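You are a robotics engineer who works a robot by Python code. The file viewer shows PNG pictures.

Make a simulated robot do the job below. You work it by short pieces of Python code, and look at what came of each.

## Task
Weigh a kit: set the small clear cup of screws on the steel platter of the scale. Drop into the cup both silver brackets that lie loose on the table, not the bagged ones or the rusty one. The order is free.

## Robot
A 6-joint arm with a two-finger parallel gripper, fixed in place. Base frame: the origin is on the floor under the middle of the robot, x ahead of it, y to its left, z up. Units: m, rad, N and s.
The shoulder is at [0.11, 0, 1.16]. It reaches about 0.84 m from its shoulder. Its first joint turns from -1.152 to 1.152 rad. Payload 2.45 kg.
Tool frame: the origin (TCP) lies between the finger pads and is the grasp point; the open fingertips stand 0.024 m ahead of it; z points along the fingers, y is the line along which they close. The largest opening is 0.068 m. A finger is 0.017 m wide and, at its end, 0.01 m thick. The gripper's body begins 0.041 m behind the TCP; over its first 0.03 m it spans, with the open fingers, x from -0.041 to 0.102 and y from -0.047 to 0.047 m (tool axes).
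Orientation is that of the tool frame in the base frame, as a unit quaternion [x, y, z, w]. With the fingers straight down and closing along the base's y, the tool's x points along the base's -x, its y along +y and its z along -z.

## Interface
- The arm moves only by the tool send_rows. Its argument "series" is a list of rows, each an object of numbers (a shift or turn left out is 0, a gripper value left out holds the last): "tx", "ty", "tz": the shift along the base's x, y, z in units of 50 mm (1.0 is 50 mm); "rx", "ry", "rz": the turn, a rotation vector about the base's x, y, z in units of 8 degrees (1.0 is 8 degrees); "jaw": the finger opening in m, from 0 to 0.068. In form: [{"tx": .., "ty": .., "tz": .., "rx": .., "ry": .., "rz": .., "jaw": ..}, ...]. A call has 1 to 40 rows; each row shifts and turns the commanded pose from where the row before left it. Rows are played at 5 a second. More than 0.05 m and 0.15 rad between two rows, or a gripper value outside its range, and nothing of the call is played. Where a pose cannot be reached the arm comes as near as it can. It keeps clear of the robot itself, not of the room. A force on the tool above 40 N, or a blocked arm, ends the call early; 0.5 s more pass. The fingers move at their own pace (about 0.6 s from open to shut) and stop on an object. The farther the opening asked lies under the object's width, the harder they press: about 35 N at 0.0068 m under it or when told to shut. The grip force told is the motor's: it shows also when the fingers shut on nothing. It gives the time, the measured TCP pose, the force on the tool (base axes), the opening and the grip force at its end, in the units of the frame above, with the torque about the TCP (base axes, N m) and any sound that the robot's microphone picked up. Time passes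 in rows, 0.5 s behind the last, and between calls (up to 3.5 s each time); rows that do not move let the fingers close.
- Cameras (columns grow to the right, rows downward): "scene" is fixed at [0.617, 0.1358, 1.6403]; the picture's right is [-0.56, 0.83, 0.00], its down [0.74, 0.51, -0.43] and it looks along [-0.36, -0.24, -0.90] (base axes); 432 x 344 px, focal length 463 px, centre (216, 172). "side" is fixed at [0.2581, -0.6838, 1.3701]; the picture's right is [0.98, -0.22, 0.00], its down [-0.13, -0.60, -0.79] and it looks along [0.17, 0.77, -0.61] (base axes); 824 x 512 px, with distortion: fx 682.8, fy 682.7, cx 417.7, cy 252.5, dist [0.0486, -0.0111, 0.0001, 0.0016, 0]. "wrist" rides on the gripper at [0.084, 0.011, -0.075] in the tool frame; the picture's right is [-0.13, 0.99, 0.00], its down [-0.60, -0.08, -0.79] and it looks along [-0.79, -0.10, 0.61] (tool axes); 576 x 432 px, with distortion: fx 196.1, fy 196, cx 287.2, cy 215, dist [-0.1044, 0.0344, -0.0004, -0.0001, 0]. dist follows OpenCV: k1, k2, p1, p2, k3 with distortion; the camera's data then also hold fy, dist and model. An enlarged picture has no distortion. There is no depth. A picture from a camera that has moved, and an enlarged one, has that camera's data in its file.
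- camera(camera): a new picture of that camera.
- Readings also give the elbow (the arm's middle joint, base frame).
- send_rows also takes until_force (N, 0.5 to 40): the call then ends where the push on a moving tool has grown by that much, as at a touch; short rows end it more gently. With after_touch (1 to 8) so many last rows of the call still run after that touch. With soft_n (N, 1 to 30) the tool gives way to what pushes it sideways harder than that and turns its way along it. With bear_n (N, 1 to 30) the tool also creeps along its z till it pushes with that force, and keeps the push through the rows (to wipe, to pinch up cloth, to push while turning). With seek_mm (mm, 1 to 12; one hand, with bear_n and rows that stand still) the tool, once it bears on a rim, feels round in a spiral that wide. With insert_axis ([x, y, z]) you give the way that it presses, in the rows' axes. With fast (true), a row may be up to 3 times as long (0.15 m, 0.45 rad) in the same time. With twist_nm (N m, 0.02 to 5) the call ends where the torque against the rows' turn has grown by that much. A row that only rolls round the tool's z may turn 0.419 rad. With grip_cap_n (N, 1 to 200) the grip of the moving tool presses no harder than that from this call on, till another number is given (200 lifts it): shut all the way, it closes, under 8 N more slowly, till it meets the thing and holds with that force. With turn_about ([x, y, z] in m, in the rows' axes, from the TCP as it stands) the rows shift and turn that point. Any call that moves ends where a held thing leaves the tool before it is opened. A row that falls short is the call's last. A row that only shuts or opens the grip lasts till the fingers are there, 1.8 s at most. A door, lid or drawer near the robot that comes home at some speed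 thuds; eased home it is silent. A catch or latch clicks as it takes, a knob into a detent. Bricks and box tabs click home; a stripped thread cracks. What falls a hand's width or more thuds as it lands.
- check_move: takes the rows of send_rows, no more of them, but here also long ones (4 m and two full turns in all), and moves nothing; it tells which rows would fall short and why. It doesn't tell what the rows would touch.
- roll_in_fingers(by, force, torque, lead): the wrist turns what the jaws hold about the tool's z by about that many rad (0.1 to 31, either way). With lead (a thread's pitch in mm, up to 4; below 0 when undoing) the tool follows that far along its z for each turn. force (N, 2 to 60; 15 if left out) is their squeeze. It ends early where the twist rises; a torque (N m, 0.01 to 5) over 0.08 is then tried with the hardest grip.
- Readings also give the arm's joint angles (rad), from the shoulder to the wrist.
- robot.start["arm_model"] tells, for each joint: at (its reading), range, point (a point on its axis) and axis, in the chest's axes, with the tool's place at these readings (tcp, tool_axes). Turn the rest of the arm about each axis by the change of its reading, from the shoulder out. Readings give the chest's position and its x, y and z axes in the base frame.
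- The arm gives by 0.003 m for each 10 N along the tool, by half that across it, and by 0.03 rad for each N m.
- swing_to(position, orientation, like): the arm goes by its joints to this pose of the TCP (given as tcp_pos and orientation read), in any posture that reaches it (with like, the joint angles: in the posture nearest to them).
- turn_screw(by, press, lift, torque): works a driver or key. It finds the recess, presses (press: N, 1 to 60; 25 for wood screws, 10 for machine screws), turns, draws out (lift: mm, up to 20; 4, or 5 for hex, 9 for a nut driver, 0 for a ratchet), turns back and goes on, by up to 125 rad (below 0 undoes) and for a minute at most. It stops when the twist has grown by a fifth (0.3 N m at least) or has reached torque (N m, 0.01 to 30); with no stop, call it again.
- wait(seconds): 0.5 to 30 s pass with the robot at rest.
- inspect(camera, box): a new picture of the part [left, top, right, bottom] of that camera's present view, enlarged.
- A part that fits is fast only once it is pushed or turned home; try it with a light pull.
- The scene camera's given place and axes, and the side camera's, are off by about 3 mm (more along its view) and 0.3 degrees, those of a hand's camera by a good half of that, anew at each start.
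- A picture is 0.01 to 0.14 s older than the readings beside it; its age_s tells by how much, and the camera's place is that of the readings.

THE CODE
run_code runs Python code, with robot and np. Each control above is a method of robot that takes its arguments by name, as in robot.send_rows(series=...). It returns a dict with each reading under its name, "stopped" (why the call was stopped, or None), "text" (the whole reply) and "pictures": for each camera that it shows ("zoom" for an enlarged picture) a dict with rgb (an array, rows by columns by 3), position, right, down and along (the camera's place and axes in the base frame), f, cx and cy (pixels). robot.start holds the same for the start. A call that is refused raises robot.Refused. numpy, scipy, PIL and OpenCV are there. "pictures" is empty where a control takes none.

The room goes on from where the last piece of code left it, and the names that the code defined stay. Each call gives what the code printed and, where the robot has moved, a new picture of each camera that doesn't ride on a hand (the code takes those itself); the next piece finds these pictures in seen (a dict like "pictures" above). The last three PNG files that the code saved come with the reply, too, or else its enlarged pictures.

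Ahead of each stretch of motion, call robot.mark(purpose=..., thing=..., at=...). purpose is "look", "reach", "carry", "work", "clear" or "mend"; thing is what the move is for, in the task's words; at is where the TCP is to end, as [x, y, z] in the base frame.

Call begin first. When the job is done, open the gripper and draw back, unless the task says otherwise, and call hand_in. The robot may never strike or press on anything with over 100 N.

Request:
begin()

```text
The code runs in /workdir/runs/start0.
t: 0.0
tcp_pos: [0.3002, -0.2958, 1.0581]
orientation: [0.0, 1.0, 0.0, 0.0]
force: [-0.6, -0.4, 0.7]
moment: [0.0, 0.01, 0.01]
gripper_width: 0.068
grasp_force: 0.1
joint angles: [1.0, 0.209, 0.0, 2.175, 0.0, 0.757, -1.0]
elbow: [0.16, -0.0783, 1.4646]
chest position: [0.1096, -0.0004, 1.1601]
chest axes: [[1.0, 0.0, 0.0], [0.0, 1.0, 0.0], [0.0, 0.0, 1.0]]
at 0 s; pictures: scene, side
```

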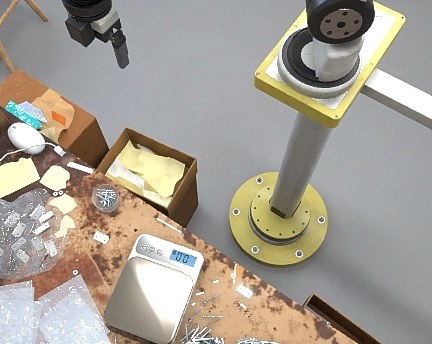

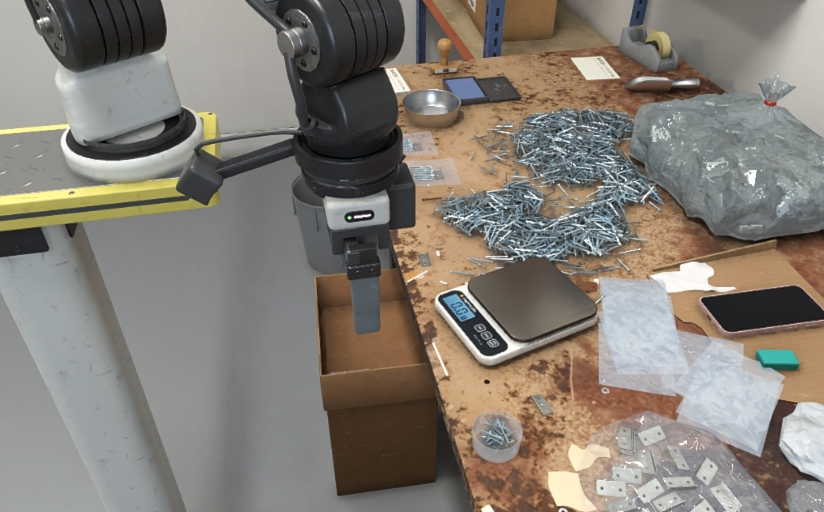

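```python
from PIL import Image
import cv2
print(robot.start.keys())
print(robot.start['arm_model'])
for k,v in robot.start['pictures'].items():
    print(k,{a:b for a,b in v.items() if a!='rgb'})
def save(p,name,s=1):
    im=Image.fromarray(p['rgb'])
    if s!=1: im=im.resize((int(im.width*s),int(im.height*s)),Image.LANCZOS)
    im.save(name)
z1=robot.inspect(camera='side',box=[400,330,640,490])['pictures']['zoom']
z2=robot.inspect(camera='side',box=[380,170,600,330])['pictures']['zoom']
z3=robot.inspect(camera='scene',box=[60,160,300,344])['pictures']['zoom']
for z in (z1,z2,z3): print(z['rgb'].shape,{a:b for a,b in z.items() if a!='rgb'})
```

```text
dict_keys(['stopped', 'text', 't', 'tcp_pos', 'orientation', 'force', 'moment', 'gripper_width', 'grasp_force', 'joint angles', 'elbow', 'chest position', 'chest axes', 'pictures', 'arm_model'])
{'at': [0.99972, 0.20857, 0.0, 2.17468, -0.00017, 0.75835, -0.99955], 'range': [[-1.11701, 1.11701], [-0.31416, 2.70526], [0.0, 0.0], [0.03491, 2.56563], [-2.86234, 2.86234], [-2.00713, 2.00713], [-3.00197, 3.00197]], 'point': [[0.0, 0.0, -0.118], [0.0, 0.0, 0.0], [0.0106, -0.0166, 0.093], [0.0506, -0.0788, 0.304], [0.1027, -0.1598, 0.244], [0.1894, -0.2949, 0.0746], [0.1894, -0.2949, 0.0086]], 'axis': [[0.0, 0.0, -1.0], [0.8414, 0.5405, 0.0], [0.0, 0.0, 0.0], [0.8414, 0.5405, 0.0], [0.3717, -0.5786, -0.726], [0.8413, 0.5406, -0.0001], [-0.0001, -0.0001, -1.0]], 'slides': [False, False, False, False, False, False, False], 'tcp': [0.1894, -0.2949, -0.1024], 'tool_axes': [[-1.0, 0.0001, 0.0001], [0.0001, 1.0, -0.0001], [-0.0001, -0.0001, -1.0]]}
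scene {'position': array([0.617 , 0.1358, 1.6403]), 'right': array([-0.5638,  0.8259,  0.    ]), 'down': array([ 0.7448,  0.5084, -0.4322]), 'along': array([-0.357 , -0.2436, -0.9018]), 'f': 463.0, 'cx': 216.0, 'cy': 172.0, 'age_s': 0.104}
wrist {'position': array([ 0.2135, -0.2837,  1.1331]), 'right': array([0.1304, 0.9915, 0.0016]), 'down': array([ 0.604 , -0.0808,  0.7929]), 'along': array([ 0.7862, -0.1024, -0.6093]), 'f': 196.1, 'cx': 287.2, 'cy': 215.0, 'fy': 196.0, 'dist': array([-1.044e-01,  3.440e-02, -4.000e-04, -1.000e-04,  0.000e+00]), 'model': 'radial', 'age_s': 0.123}
side {'position': array([ 0.2581, -0.6838,  1.3701]), 'right': array([ 0.9765, -0.2156,  0.    ]), 'down': array([-0.1315, -0.5955, -0.7925]), 'along': array([ 0.1708,  0.7739, -0.6099]), 'f': 682.8, 'cx': 417.7, 'cy': 252.5, 'fy': 682.7, 'dist': array([ 0.0486, -0.0111,  0.0001,  0.0016,  0.    ]), 'model': 'radial', 'age_s': 0.111}
(511, 824, 3) {'position': array([ 0.2581, -0.6838,  1.3701]), 'right': array([ 0.9765, -0.2156,  0.    ]), 'down': array([-0.1315, -0.5955, -0.7925]), 'along': array([ 0.1708,  0.7739, -0.6099]), 'f': 2191.7, 'cx': 86.1, 'cy': -247.1, 'age_s': 0.111}
(511, 824, 3) {'position': array([ 0.2581, -0.6838,  1.3701]), 'right': array([ 0.9765, -0.2156,  0.    ]), 'down': array([-0.1315, -0.5955, -0.7925]), 'along': array([ 0.1708,  0.7739, -0.6099]), 'f': 2181.8, 'cx': 182.2, 'cy': 263.4, 'age_s': 0.111}
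(344, 432, 3) {'position': array([0.617 , 0.1358, 1.6403]), 'right': array([-0.5638,  0.8259,  0.    ]), 'down': array([ 0.7448,  0.5084, -0.4322]), 'along': array([-0.357 , -0.2436, -0.9018]), 'f': 833.3, 'cx': 280.8, 'cy': 34.4, 'age_s': 0.104}
at 0 s; pictures: 002_zoom.png, 003_zoom.png, 004_zoom.png
```

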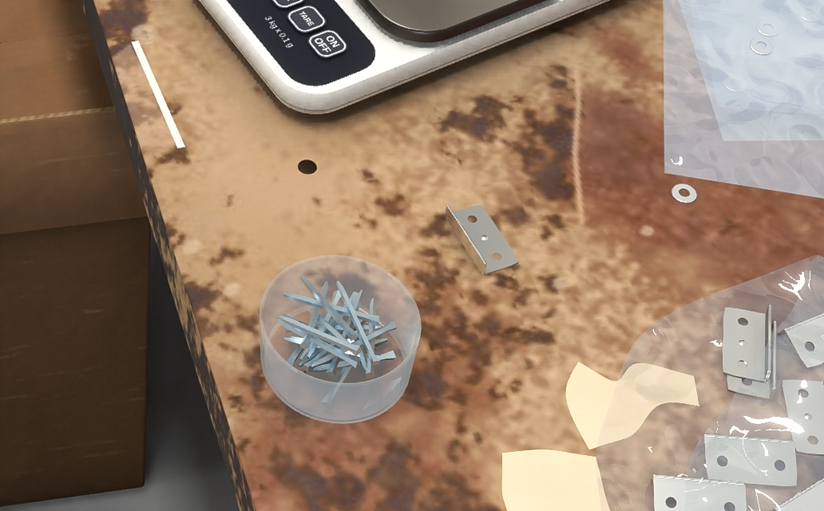

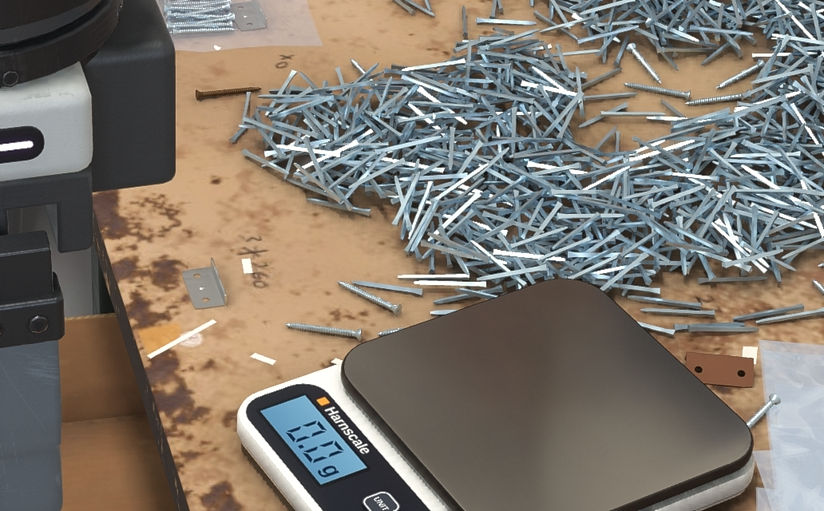

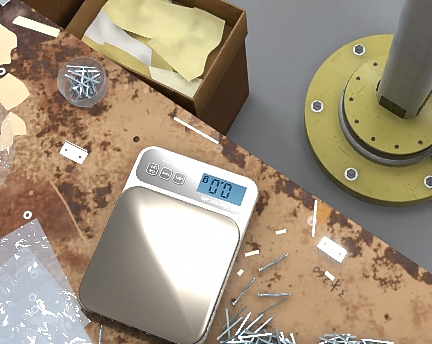

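```python
def zoom(cam,cx,cy,k=6):
    W,H={'side':(824,512),'scene':(432,344),'wrist':(576,432)}[cam]
    w,h=W/k,H/k
    l=min(max(cx-w/2,0),W-w); t=min(max(cy-h/2,0),H-h)
    return robot.inspect(camera=cam,box=[l,t,l+w,t+h])['pictures']['zoom']
sA=zoom('side',520,420); sB=zoom('side',430,265)
cA=zoom('scene',102,238); cB=zoom('scene',244,291); cC=zoom('scene',106,198)
save(sA,'a.png',1.5); save(sB,'b.png',1.5)
im=np.hstack([cA['rgb'],cB['rgb'],cC['rgb']]); Image.fromarray(im).resize((im.shape[1]*3//2,im.shape[0]*3//2),Image.LANCZOS).save('c.png')
for z in (sA,sB,cA,cB,cC): print(z['rgb'].shape,{a:b for a,b in z.items() if a in('f','cx','cy')})
```

```text
(511, 824, 3) {'f': 4102.5, 'cx': -199.1, 'cy': -746.0}
(511, 824, 3) {'f': 4087.0, 'cx': 338.4, 'cy': 180.7}
(344, 432, 3) {'f': 2774.6, 'cx': 899.2, 'cy': -223.5}
(344, 432, 3) {'f': 2774.6, 'cx': 48.2, 'cy': -541.2}
(344, 432, 3) {'f': 2774.6, 'cx': 875.2, 'cy': 16.2}
at 0 s; pictures: a.png, b.png, c.png
```

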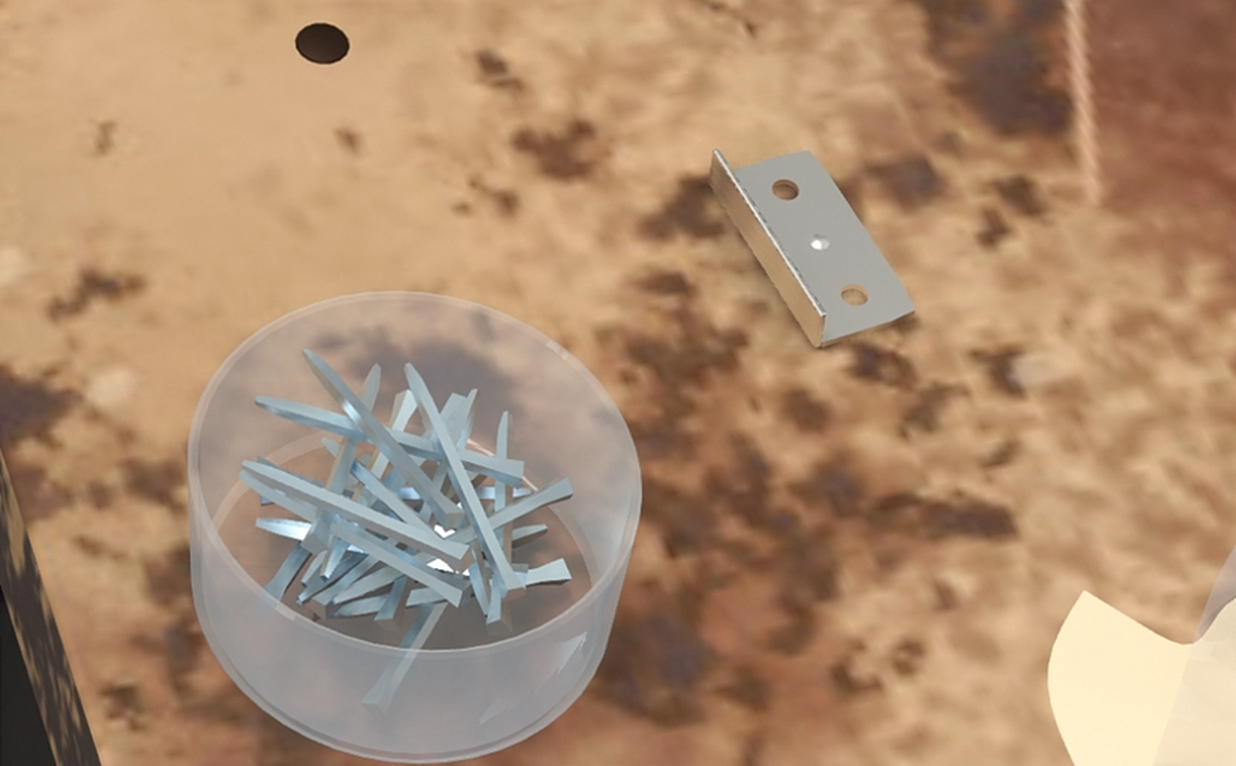

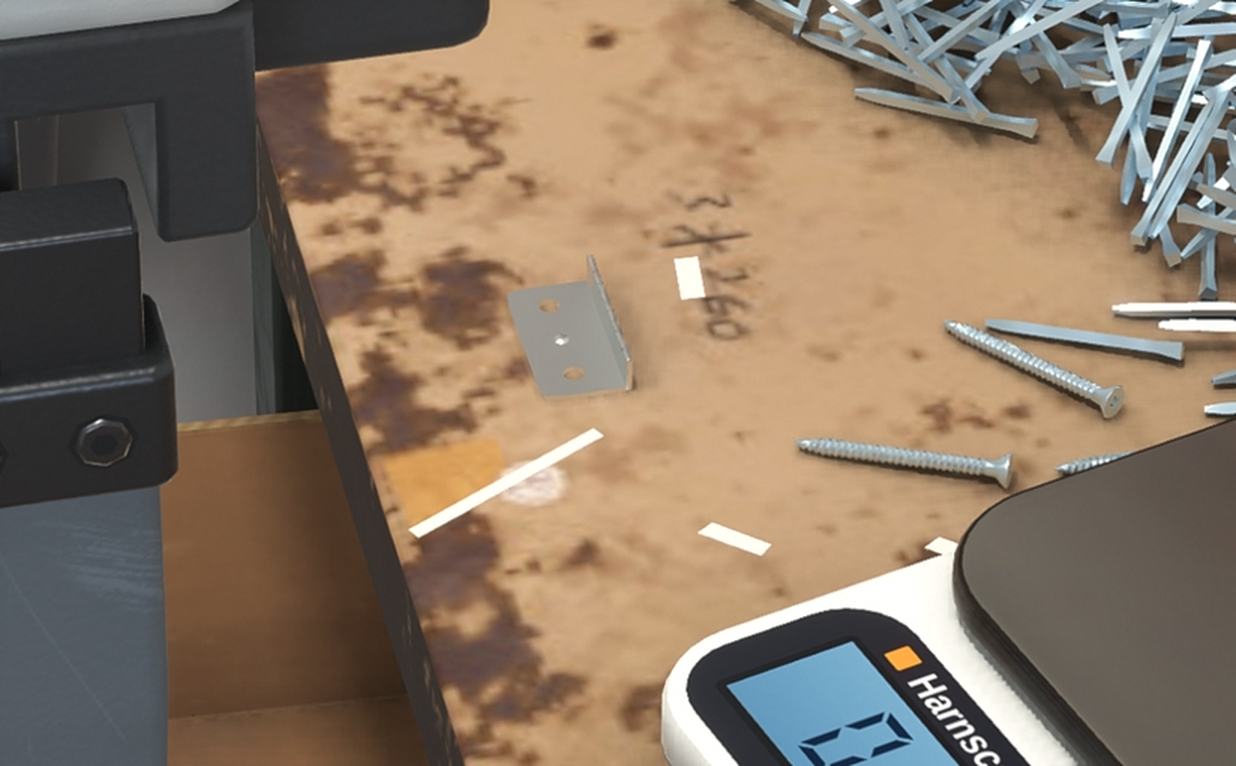

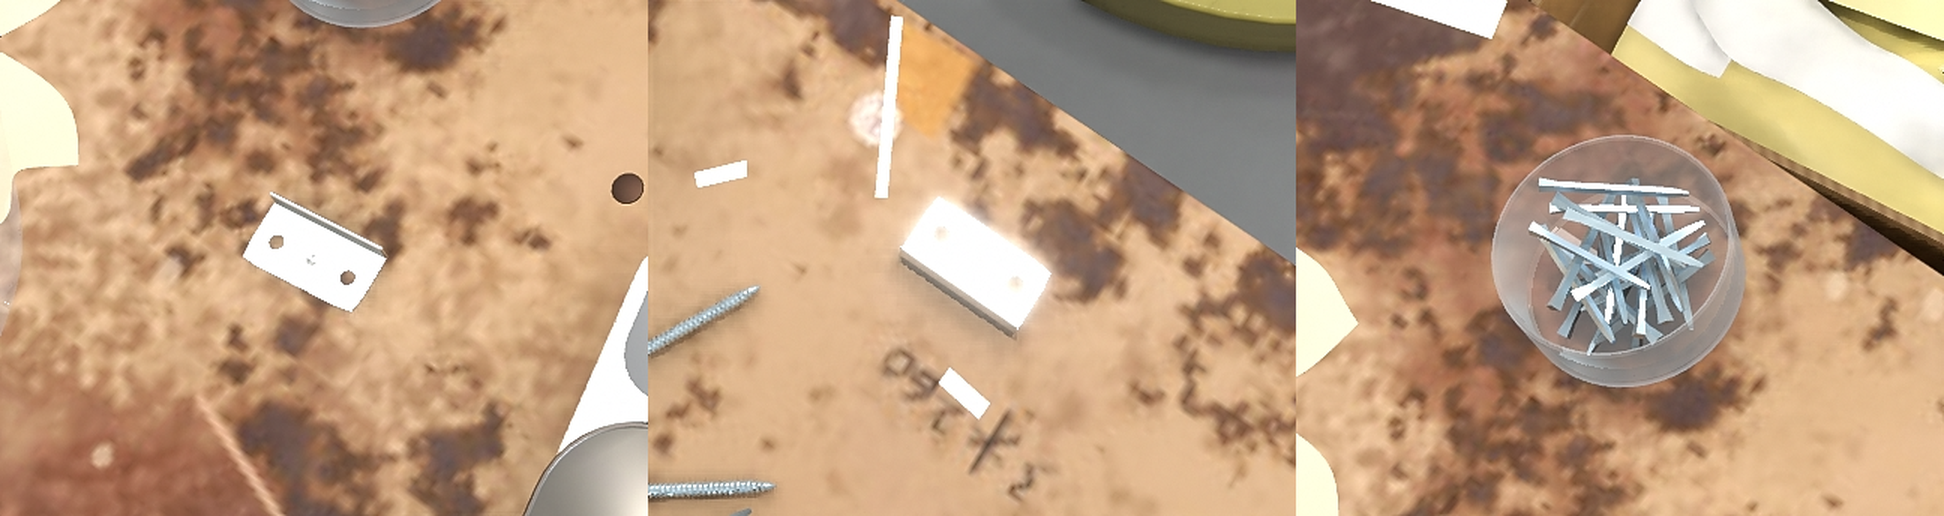

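```python
def ray(p,u,v):
    if 'dist' in p and p.get('dist') is not None:
        K=np.array([[p['f'],0,p['cx']],[0,p.get('fy',p['f']),p['cy']],[0,0,1]])
        x,y=cv2.undistortPointsIter(np.array([[[u,v]]],float),K,np.array(p['dist']),None,None,(3,100,1e-9))[0,0]
    else:
        x=(u-p['cx'])/p['f']; y=(v-p['cy'])/p['f']
    d=p['along']+x*p['right']+y*p['down']
    return np.array(p['position']),d/np.linalg.norm(d)
def tri(*rs):
    A=np.zeros((3,3));b=np.zeros(3)
    for o,d in rs:
        M=np.eye(3)-np.outer(d,d);A+=M;b+=M@o
    X=np.linalg.solve(A,b)
    return X,[float(np.linalg.norm(np.cross(X-o,d))) for o,d in rs]
def onz(p,u,v,z):
    o,d=ray(p,u,v); return o+d*(z-o[2])/d[2]
def proj(p,X):
    d=np.array(X)-p['position']; z=d@p['along']; x=d@p['right']/z; y=d@p['down']/z
    if p.get('dist') is not None:
        k1,k2,p1,p2,k3=p['dist']; r2=x*x+y*y; s=1+k1*r2+k2*r2*r2
        x,y=x*s+2*p1*x*y+p2*(r2+2*x*x), y*s+p1*(r2+2*y*y)+2*p2*x*y
    return np.array([p['cx']+p['f']*x,p['cy']+p.get('fy',p['f'])*y])
np.set_printoptions(precision=4,suppress=True)
pts={'A hole1':((sA,785,189),(cA,347.5,277.5)),'A hole2':((sA,854,294),(cA,276,242)),'A mid':((sA,820,242),(cA,311,260)),
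'A c1':((sA,808,151),(cA,352,312)),'A c2':((sA,914,312),(cA,243,257)),'A top1':((sA,716,150),(cA,382,248)),'A top2':((sA,824,316),(cA,271,193)),
'tablehole':((sA,322,43),(cA,627,188)),
'B hole1':((sB,548,305),(cB,1016-648,283)),'B hole2':((sB,573,373),(cB,941-648,233)),
'B c1':((sB,507,294),(cB,1051-648,272)),'B c2':((sB,545,397),(cB,938-648,197)),'B top1':((sB,591,256),(cB,1015-648,336)),'B top2':((sB,630,360),(cB,901-648,260)),
'paper':((sB,689,277),(cB,964-648,393)),'paper2':((sB,735,539),(cB,721-648,174))}
for k,(a,b) in pts.items():
    print(k,*tri(ray(a[0],a[1]/1.5,a[2]/1.5),ray(b[0],b[1]/1.5,b[2]/1.5)))
w0=robot.camera(camera='wrist')['pictures']['wrist']; save(w0,'a.png',2)
sC=zoom('side',497,437); save(sC,'b.png',1.5)
save(cC,'c.png',3)
```

```text
A hole1 [ 0.5112 -0.201   0.7518] [0.003282547933418776, 0.0032825479334188216]
A hole2 [ 0.5138 -0.2192  0.752 ] [0.0034184048728645353, 0.0034184048728645596]
A mid [ 0.5126 -0.2102  0.7518] [0.0033740560337798767, 0.003374056033779826]
A c1 [ 0.5166 -0.1952  0.7513] [0.003316328063112478, 0.003316328063112294]
A c2 [ 0.5205 -0.2232  0.7514] [0.003471719261866412, 0.0034717192618664437]
A top1 [ 0.5025 -0.1971  0.7572] [0.0031403113551233364, 0.003140311355123319]
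A top2 [ 0.5066 -0.2255  0.7572] [0.003222597098554969, 0.0032225970985552427]
tablehole [ 0.4602 -0.1635  0.7508] [0.0030179474843912858, 0.0030179474843912693]
B hole1 [0.4384 0.0917 0.7497] [0.002323832119777152, 0.0023238321197770417]
B hole2 [0.4385 0.073  0.7499] [0.0024591144543123734, 0.0024591144543123344]
B c1 [0.4324 0.0965 0.7494] [0.002169678185475711, 0.002169678185475734]
B c2 [0.4326 0.0683 0.7497] [0.002296671814454421, 0.0022966718144543986]
B top1 [0.4478 0.0978 0.7536] [0.0030430487715321637, 0.003043048771532223]
B top2 [0.4479 0.0696 0.7534] [0.003222829805760779, 0.0032228298057607402]
paper [0.4633 0.0949 0.749 ] [0.0024859025840433353, 0.002485902584043463]
paper2 [0.4542 0.0275 0.7493] [0.0025792970493988456, 0.00257929704939883]
at 0 s; pictures: a.png, b.png, c.png
```

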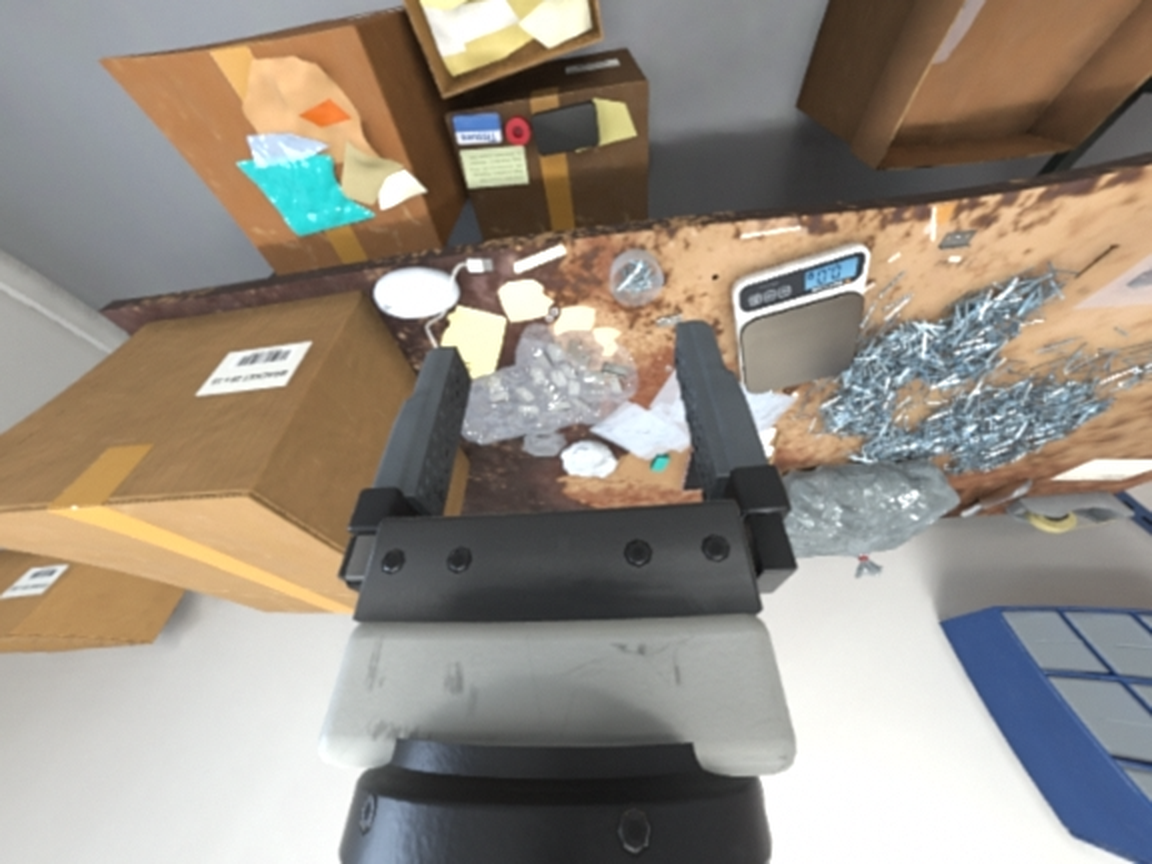

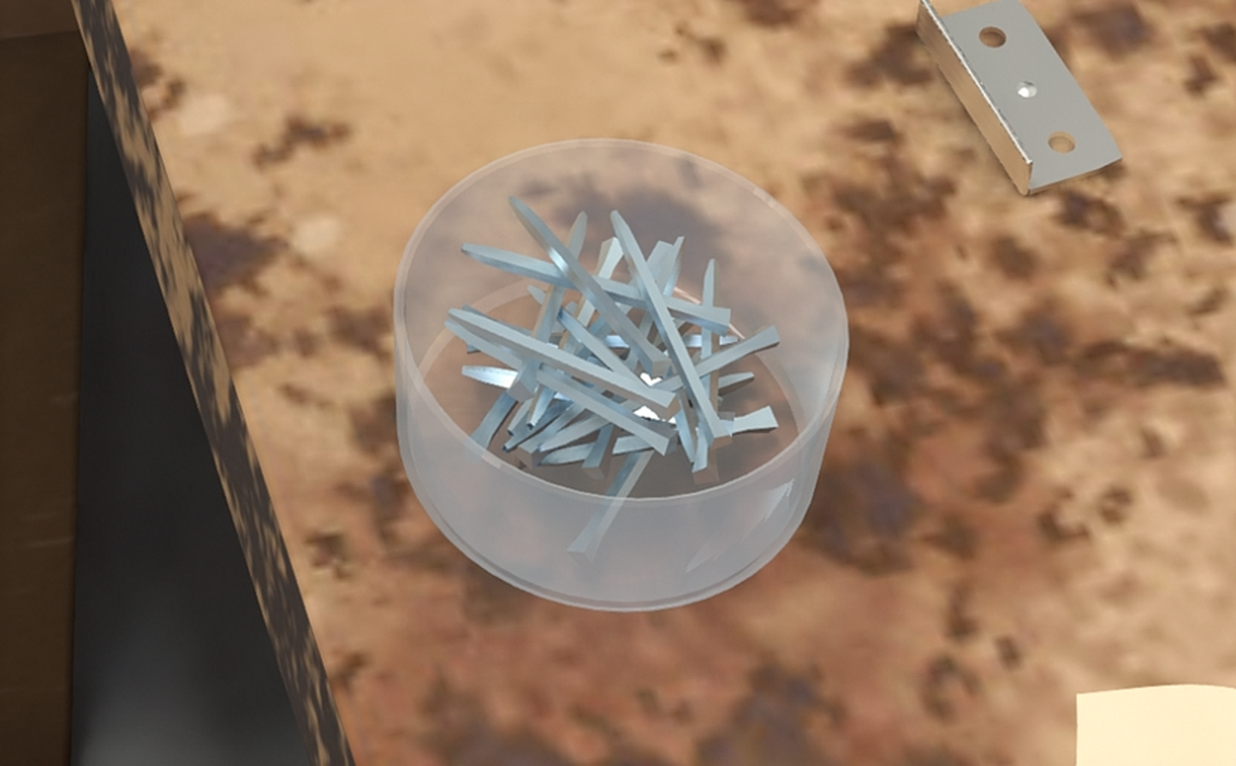

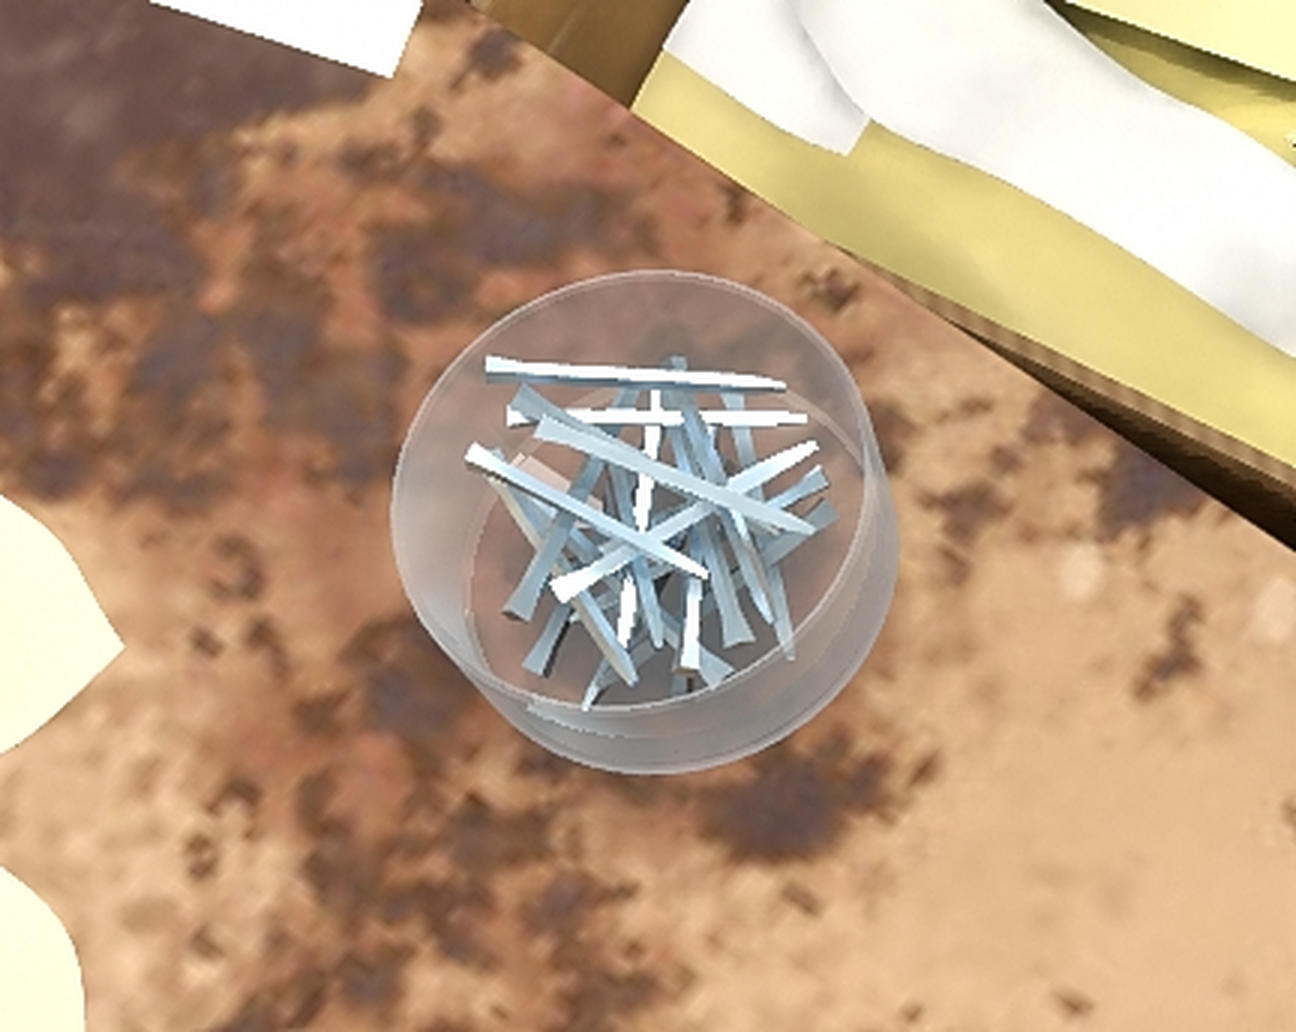

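```python
from scipy.optimize import least_squares
def circ(P):
    P=np.array(P)[:,:2]; A=np.c_[2*P,np.ones(len(P))]; s=np.linalg.lstsq(A,(P**2).sum(1),rcond=None)[0]
    r=np.sqrt(s[2]+s[0]**2+s[1]**2); return s[:2],r,np.std(np.linalg.norm(P-s[:2],axis=1))
rimS=[(610,139),(394,300),(848,335),(640,498),(480,170),(770,205),(480,445),(780,460)]
botS=[(635,611),(500,575),(770,560),(420,490)]
rimC=[(660,270),(391,520),(868,470),(600,711),(490,325),(810,340),(790,630),(460,660)]
botC=[(655,774),(899,560),(820,715),(520,735)]
for z in (0.775,0.78,0.785):
    print(z,circ([onz(sC,u/1.5,v/1.5,z) for u,v in rimS]),circ([onz(cC,u/3,v/3,z) for u,v in rimC]))
print(circ([onz(sC,u/1.5,v/1.5,.75) for u,v in botS]),circ([onz(cC,u/3,v/3,.75) for u,v in botC]))
wA=zoom('wrist',335,148); save(wA,'a.png',2)
sS=zoom('side',520,310,4); save(sS,'b.png',1.5)
cS=zoom('scene',152,290,3); save(cS,'c.png',3)
```

```text
0.775 (array([ 0.4408, -0.2485]), np.float64(0.026254464534836448), np.float64(0.0004431537731743098)) (array([ 0.4463, -0.2526]), np.float64(0.02657279495302613), np.float64(0.00026751266533005166))
0.78 (array([ 0.4392, -0.2522]), np.float64(0.02603387585617518), np.float64(0.0004394304176611778)) (array([ 0.4473, -0.2504]), np.float64(0.026419248235395012), np.float64(0.00026596688545411744))
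0.785 (array([ 0.4377, -0.2559]), np.float64(0.025813287177503363), np.float64(0.0004357070621480386)) (array([ 0.4483, -0.2481]), np.float64(0.026265701517767363), np.float64(0.0002644211055781625))
(array([ 0.4418, -0.2473]), np.float64(0.024833356485005356), np.float64(1.901740391481463e-05)) (array([ 0.4457, -0.2531]), np.float64(0.025895241505861876), np.float64(0.00019006780942623083))
at 0 s; pictures: a.png, b.png, c.png
```

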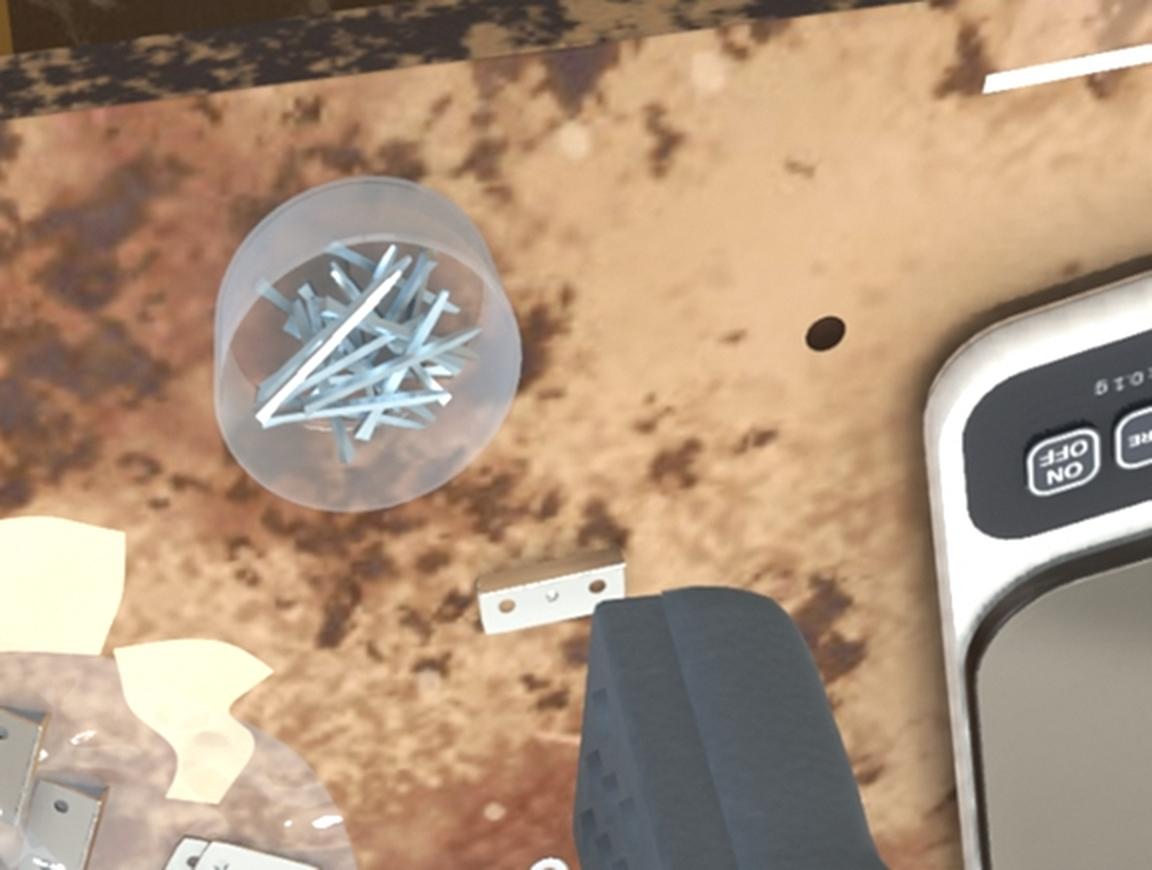

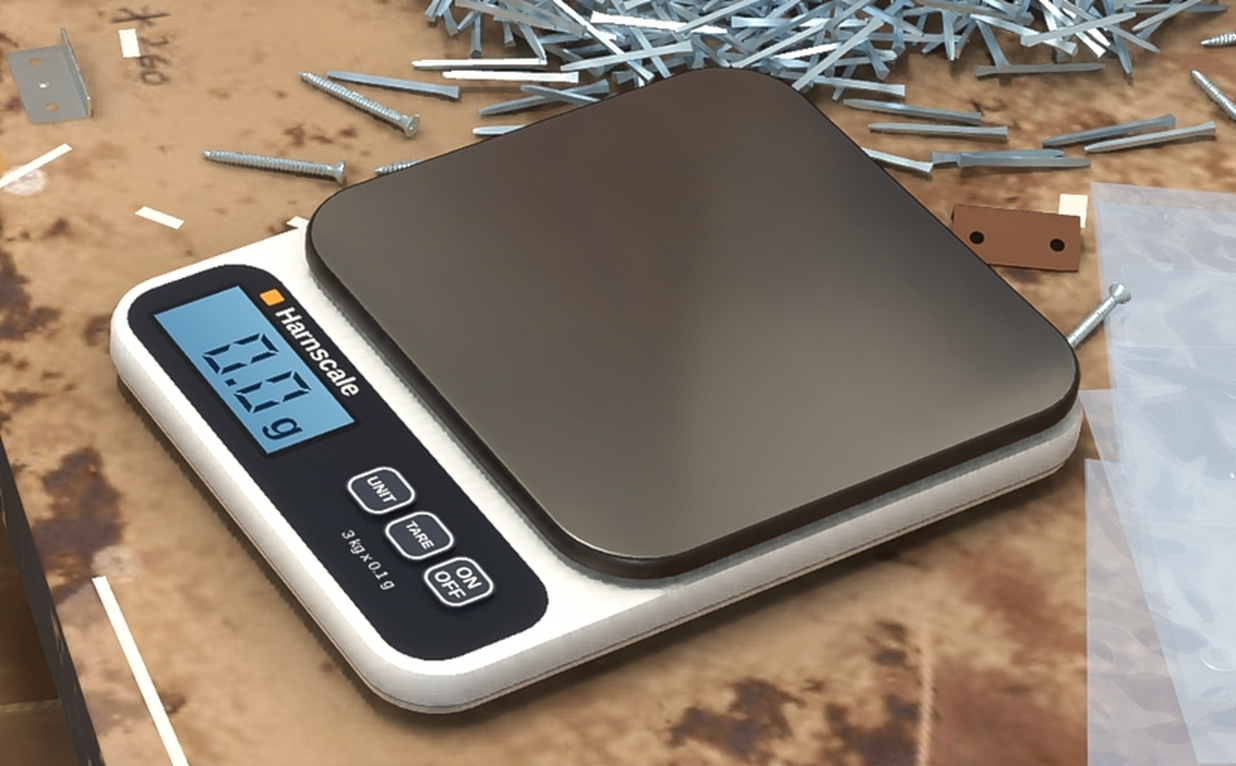

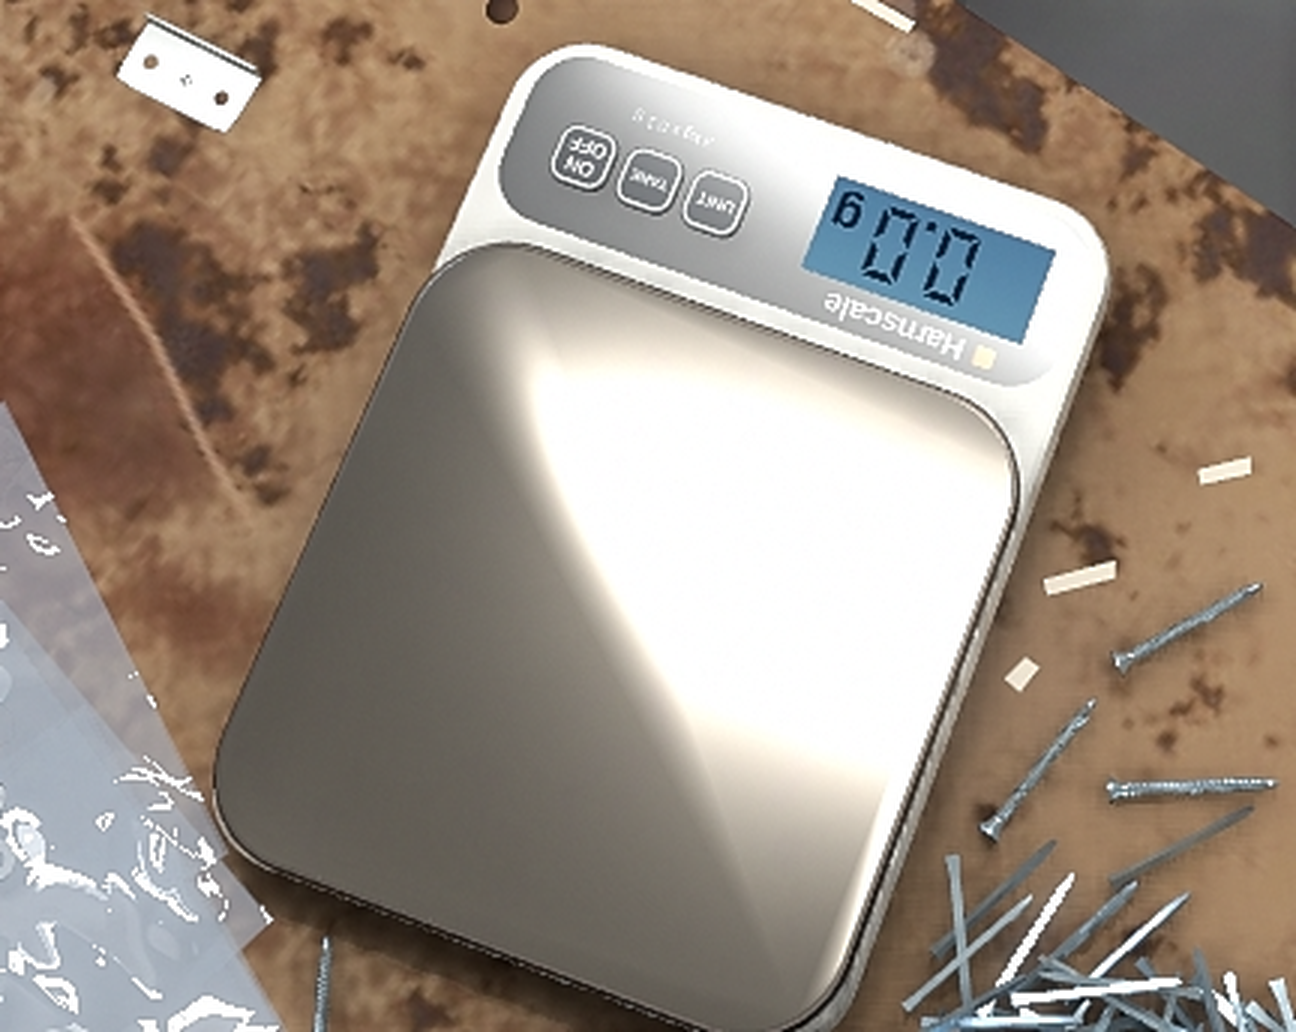

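```python
from scipy.spatial.transform import Rotation as R
# observations: name -> list of (camname, picture, u, v)
obs={}
def add(n,c,p,u,v,s): obs.setdefault(n,[]).append((c,p,(u+.5)/s-.5,(v+.5)/s-.5))
for k,(a,b) in pts.items():
    if k.startswith('B top'): continue
    add(k,'side',*a,1.5); add(k,'scene',*b,1.5)
add('A hole1','wrist',wA,597,586,2); add('A hole2','wrist',wA,507,605,2); add('A mid','wrist',wA,552,596,2); add('tablehole','wrist',wA,825,333,2); add('A c2','wrist',wA,486,634,2)
add('on','wrist',wA,1063,461,2); add('on','side',sS,459,582,1.5); add('on','scene',cS,583,158,3)
add('unit','side',sS,381,490,1.5); add('unit','scene',cS,715,204,3)
add('logo','side',sS,271,298,1.5); add('logo','scene',cS,985,357,3)
add('screw','side',sS,303,74,1.5); add('screw','scene',cS,1277,784,3)
flat=['tablehole','paper','paper2']
flat1=['A hole1','A hole2','A c1','A c2','B hole1','B hole2','B c1','B c2']
cams=['side','scene','wrist']
def corr(p,x):
    M=np.c_[p['right'],p['down'],p['along']]
    M2=M@R.from_rotvec(x[3:6]).as_matrix()
    q=dict(p); q['position']=p['position']+M@x[:3]; q['right'],q['down'],q['along']=M2.T
    return q
def BA(zprior=None):
    names=list(obs); X0=[tri(*[ray(p,u,v) for c,p,u,v in obs[n]])[0] for n in names]
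    def f(x):
        r=[]
        for i,c in enumerate(cams):
            s=0.6 if c=='wrist' else 1
            r+=list(x[6*i:6*i+3]/(np.array([.002,.002,.003])*s))+list(x[6*i+3:6*i+6]/(np.radians(.25)*s))
        for j,n in enumerate(names):
            X=x[19+3*j:22+3*j]
            for c,p,u,v in obs[n]:
                i=cams.index(c); r+=list((proj(corr(p,x[6*i:6*i+6]),X)-[u,v])/1.0)
            if n in flat: r.append((X[2]-x[18])/.0003)
            if n in flat1: r.append((X[2]-x[18]-.0008)/.0003)
        if zprior: r.append((x[18]-zprior[0])/zprior[1])
        return np.array(r)
    s=least_squares(f,np.r_[np.zeros(18),.75,np.ravel(X0)],x_scale=.001)
    C={c:s.x[6*i:6*i+6] for i,c in enumerate(cams)}
    P={n:s.x[19+3*j:22+3*j] for j,n in enumerate(names)}
    print('cost',s.cost,'maxres',abs(s.fun).max(),'ztable',s.x[18]); print(C)
    return C,P,s.x[18]
C,P,zt=BA()
for n in P: print(n,P[n])
cs=lambda p:corr(p,C['side']); cc=lambda p:corr(p,C['scene']); cw=lambda p:corr(p,C['wrist'])
for z in zt+np.array([0.022,0.024,0.026,0.028]):
    print(z,circ([onz(cs(sC),u/1.5,v/1.5,z) for u,v in rimS]),circ([onz(cc(cC),u/3,v/3,z) for u,v in rimC]))
print(circ([onz(cs(sC),u/1.5,v/1.5,zt) for u,v in botS]),circ([onz(cc(cC),u/3,v/3,zt) for u,v in botC]))
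# platter edges
eS=[[(345,289),(540,515)],[(700,547),(1030,415)],[(1050,320),(800,92)],[(660,81),(350,186)]]
eC=[[(570,252),(940,388)],[(410,315),(228,745)],[(290,880),(680,1020)],[(850,955),(1010,530)]]
for z in (0.77,0.775,0.78):
    for p,e,s in ((cs(sS),eS,1.5),(cc(cS),eC,3)):
        L=[np.cross(np.r_[onz(p,a[0]/s,a[1]/s,z)[:2],1],np.r_[onz(p,b[0]/s,b[1]/s,z)[:2],1]) for a,b in e]
        K=[np.cross(L[i],L[(i+1)%4]) for i in range(4)]; K=np.array([k[:2]/k[2] for k in K]); print(z,K.mean(0),K.ravel())
```

```text
cost 4.793639708936907 maxres 1.1376615040243039 ztable 0.7509431192714847
{'side': array([ 0.0003,  0.0001, -0.0034,  0.0021,  0.    ,  0.0005]), 'scene': array([ 0.0008, -0.0001,  0.0025,  0.0013,  0.0047,  0.0007]), 'wrist': array([ 0.0004,  0.0002,  0.0004, -0.0004,  0.0007,  0.0006])}
A hole1 [ 0.5093 -0.199   0.7519]
A hole2 [ 0.5119 -0.2172  0.7519]
A mid [ 0.5107 -0.2082  0.7519]
A c1 [ 0.5147 -0.1933  0.7516]
A c2 [ 0.5185 -0.2213  0.7517]
A top1 [ 0.5007 -0.1951  0.7573]
A top2 [ 0.5047 -0.2236  0.7572]
tablehole [ 0.4583 -0.1612  0.751 ]
B hole1 [0.4369 0.0936 0.7518]
B hole2 [0.4369 0.075  0.7518]
B c1 [0.4309 0.0984 0.7516]
B c2 [0.4311 0.0703 0.7517]
paper [0.4617 0.0968 0.751 ]
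paper2 [0.4526 0.0296 0.7509]
on [ 0.4781 -0.1194  0.7705]
unit [ 0.4702 -0.0899  0.7706]
logo [ 0.4645 -0.0236  0.7689]
screw [0.5001 0.0742 0.752 ]
0.7729431192714847 (array([ 0.4422, -0.2465]), np.float64(0.026497313717027373), np.float64(0.000440227972631847)) (array([ 0.4411, -0.2498]), np.float64(0.026551333531450033), np.float64(0.00026880228403224846))
0.7749431192714847 (array([ 0.4416, -0.2479]), np.float64(0.026408859604054046), np.float64(0.00043875839064926085)) (array([ 0.4415, -0.2489]), np.float64(0.0264899529227731), np.float64(0.00026818087464852773))
0.7769431192714847 (array([ 0.441 , -0.2494]), np.float64(0.02632040549108107), np.float64(0.0004372888086666505)) (array([ 0.4419, -0.248 ]), np.float64(0.02642857231410347), np.float64(0.0002675594652648131))
0.7789431192714847 (array([ 0.4404, -0.2509]), np.float64(0.026231951378106595), np.float64(0.0004358192266840413)) (array([ 0.4423, -0.2471]), np.float64(0.02636719170542935), np.float64(0.0002669380558811025))
(array([ 0.4423, -0.2475]), np.float64(0.02489541963991021), np.float64(2.0955673293348837e-05)) (array([ 0.4411, -0.2489]), np.float64(0.025790850528275178), np.float64(0.00018331386104165155))
0.77 [ 0.5546 -0.044 ] [ 0.5065 -0.1266  0.6366 -0.0911  0.6016  0.0378  0.4736  0.0041]
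0.77 [ 0.5509 -0.0516] [ 0.5025 -0.1349  0.6339 -0.0979  0.5978  0.0297  0.4694 -0.0034]
0.775 [ 0.5521 -0.0493] [ 0.5045 -0.1313  0.6335 -0.096   0.5988  0.0317  0.4718 -0.0016]
0.775 [ 0.5513 -0.0505] [ 0.5032 -0.1334  0.6338 -0.0965  0.5979  0.0304  0.4702 -0.0026]
0.78 [ 0.5497 -0.0546] [ 0.5024 -0.1359  0.6303 -0.101   0.5959  0.0257  0.47   -0.0073]
0.78 [ 0.5517 -0.0495] [ 0.5038 -0.1318  0.6337 -0.0952  0.598   0.031   0.4711 -0.0018]
at 0 s; pictures: none, as the robot has not moved
```

```python
from math import comb
last=robot.start
R0=R.from_quat([0,1,0,0])
def ori(yaw): return R.from_euler('z',yaw,degrees=True)*R0
def bez(ctrl,n=400):
    ctrl=np.array(ctrl,float); t=np.linspace(0,1,n)[:,None]; m=len(ctrl)-1
    return sum(comb(m,i)*t**i*(1-t)**(m-i)*ctrl[i] for i in range(m+1))
def plan(ctrl,yaw=0,v=0.16,jaw=None,jaw_span=(0.2,0.7),nmin=3):
    p0=np.array(last['tcp_pos']); q0=R.from_quat(last['orientation'])
    Pth=bez([p0]+list(ctrl)); s=np.r_[0,np.cumsum(np.linalg.norm(np.diff(Pth,axis=0),axis=1))]
    n=max(nmin,int(np.ceil(s[-1]*1.5/(v*0.2))))
    t=np.linspace(0,1,n+1); u=3*t**2-2*t**3
    Q=np.c_[[np.interp(u*s[-1],s,Pth[:,i]) for i in range(3)]].T
    rv=(ori(yaw)*q0.inv()).as_rotvec() if yaw is not None else np.zeros(3)
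    rows=[]
    for i in range(n):
        d=(Q[i+1]-Q[i])/.05; r=rv*(u[i+1]-u[i])/np.radians(8)
        row=dict(tx=d[0],ty=d[1],tz=d[2],rx=r[0],ry=r[1],rz=r[2])
        if jaw is not None and t[i+1]>=jaw_span[0]: row['jaw']=jaw
        rows.append({k:float(x) for k,x in row.items()})
    return rows,Q
def show(r):
    print({k:r.get(k) for k in ('t','tcp_pos','orientation','force','moment','gripper_width','grasp_force','stopped')})
    for l in r['text'].splitlines():
        if 'sound' in l.lower() or 'heard' in l.lower(): print(l)
def run(rows,**kw):
    global last
    last=robot.send_rows(series=rows,**kw); show(last); return last
cup=np.array([0.4415,-0.2485])
rows,Q=plan([[*cup,0.96],[*cup,0.825]],v=0.2)
print(len(rows),robot.check_move(series=rows)['text'])
robot.mark(purpose='reach',thing='small clear cup of screws',at=[0.4415,-0.2485,0.780])
run(rows)
print(last['text'])
w1=robot.camera(camera='wrist')['pictures']['wrist']; save(w1,'a.png',2)
u,v=proj(w1,[*cup,0.765]); w1c=zoom('wrist',u,v,3); save(w1c,'b.png',2)
u,v=proj(w1,P['A mid']); w1a=zoom('wrist',u,v,5); save(w1a,'c.png',2)
```

```text
11 every row is in reach
{'t': 2.7, 'tcp_pos': [0.4406, -0.2479, 0.8238], 'orientation': [0.0, 1.0, 0.0, 0.0], 'force': [0.5, -0.2, 0.0], 'moment': [-0.02, -0.01, -0.01], 'gripper_width': 0.068, 'grasp_force': 0.1, 'stopped': None}
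t: 2.7
tcp_pos: [0.4406, -0.2479, 0.8238]
orientation: [0.0, 1.0, 0.0, 0.0]
force: [0.5, -0.2, 0.0]
moment: [-0.02, -0.01, -0.01]
gripper_width: 0.068
grasp_force: 0.1
joint angles: [0.644, 0.963, 0.0, 1.852, 0.0, 0.326, -0.642]
elbow: [0.3278, -0.1661, 1.3138]
joints allow a turn about the tool's z of: [3.665, -2.269]
chest position: [0.1096, -0.0004, 1.1601]
chest axes: [[1.0, 0.0, 0.0], [0.0, 1.0, 0.0], [0.0, 0.0, 1.0]]
at 3 s; pictures: scene, side, a.png, b.png, c.png
```

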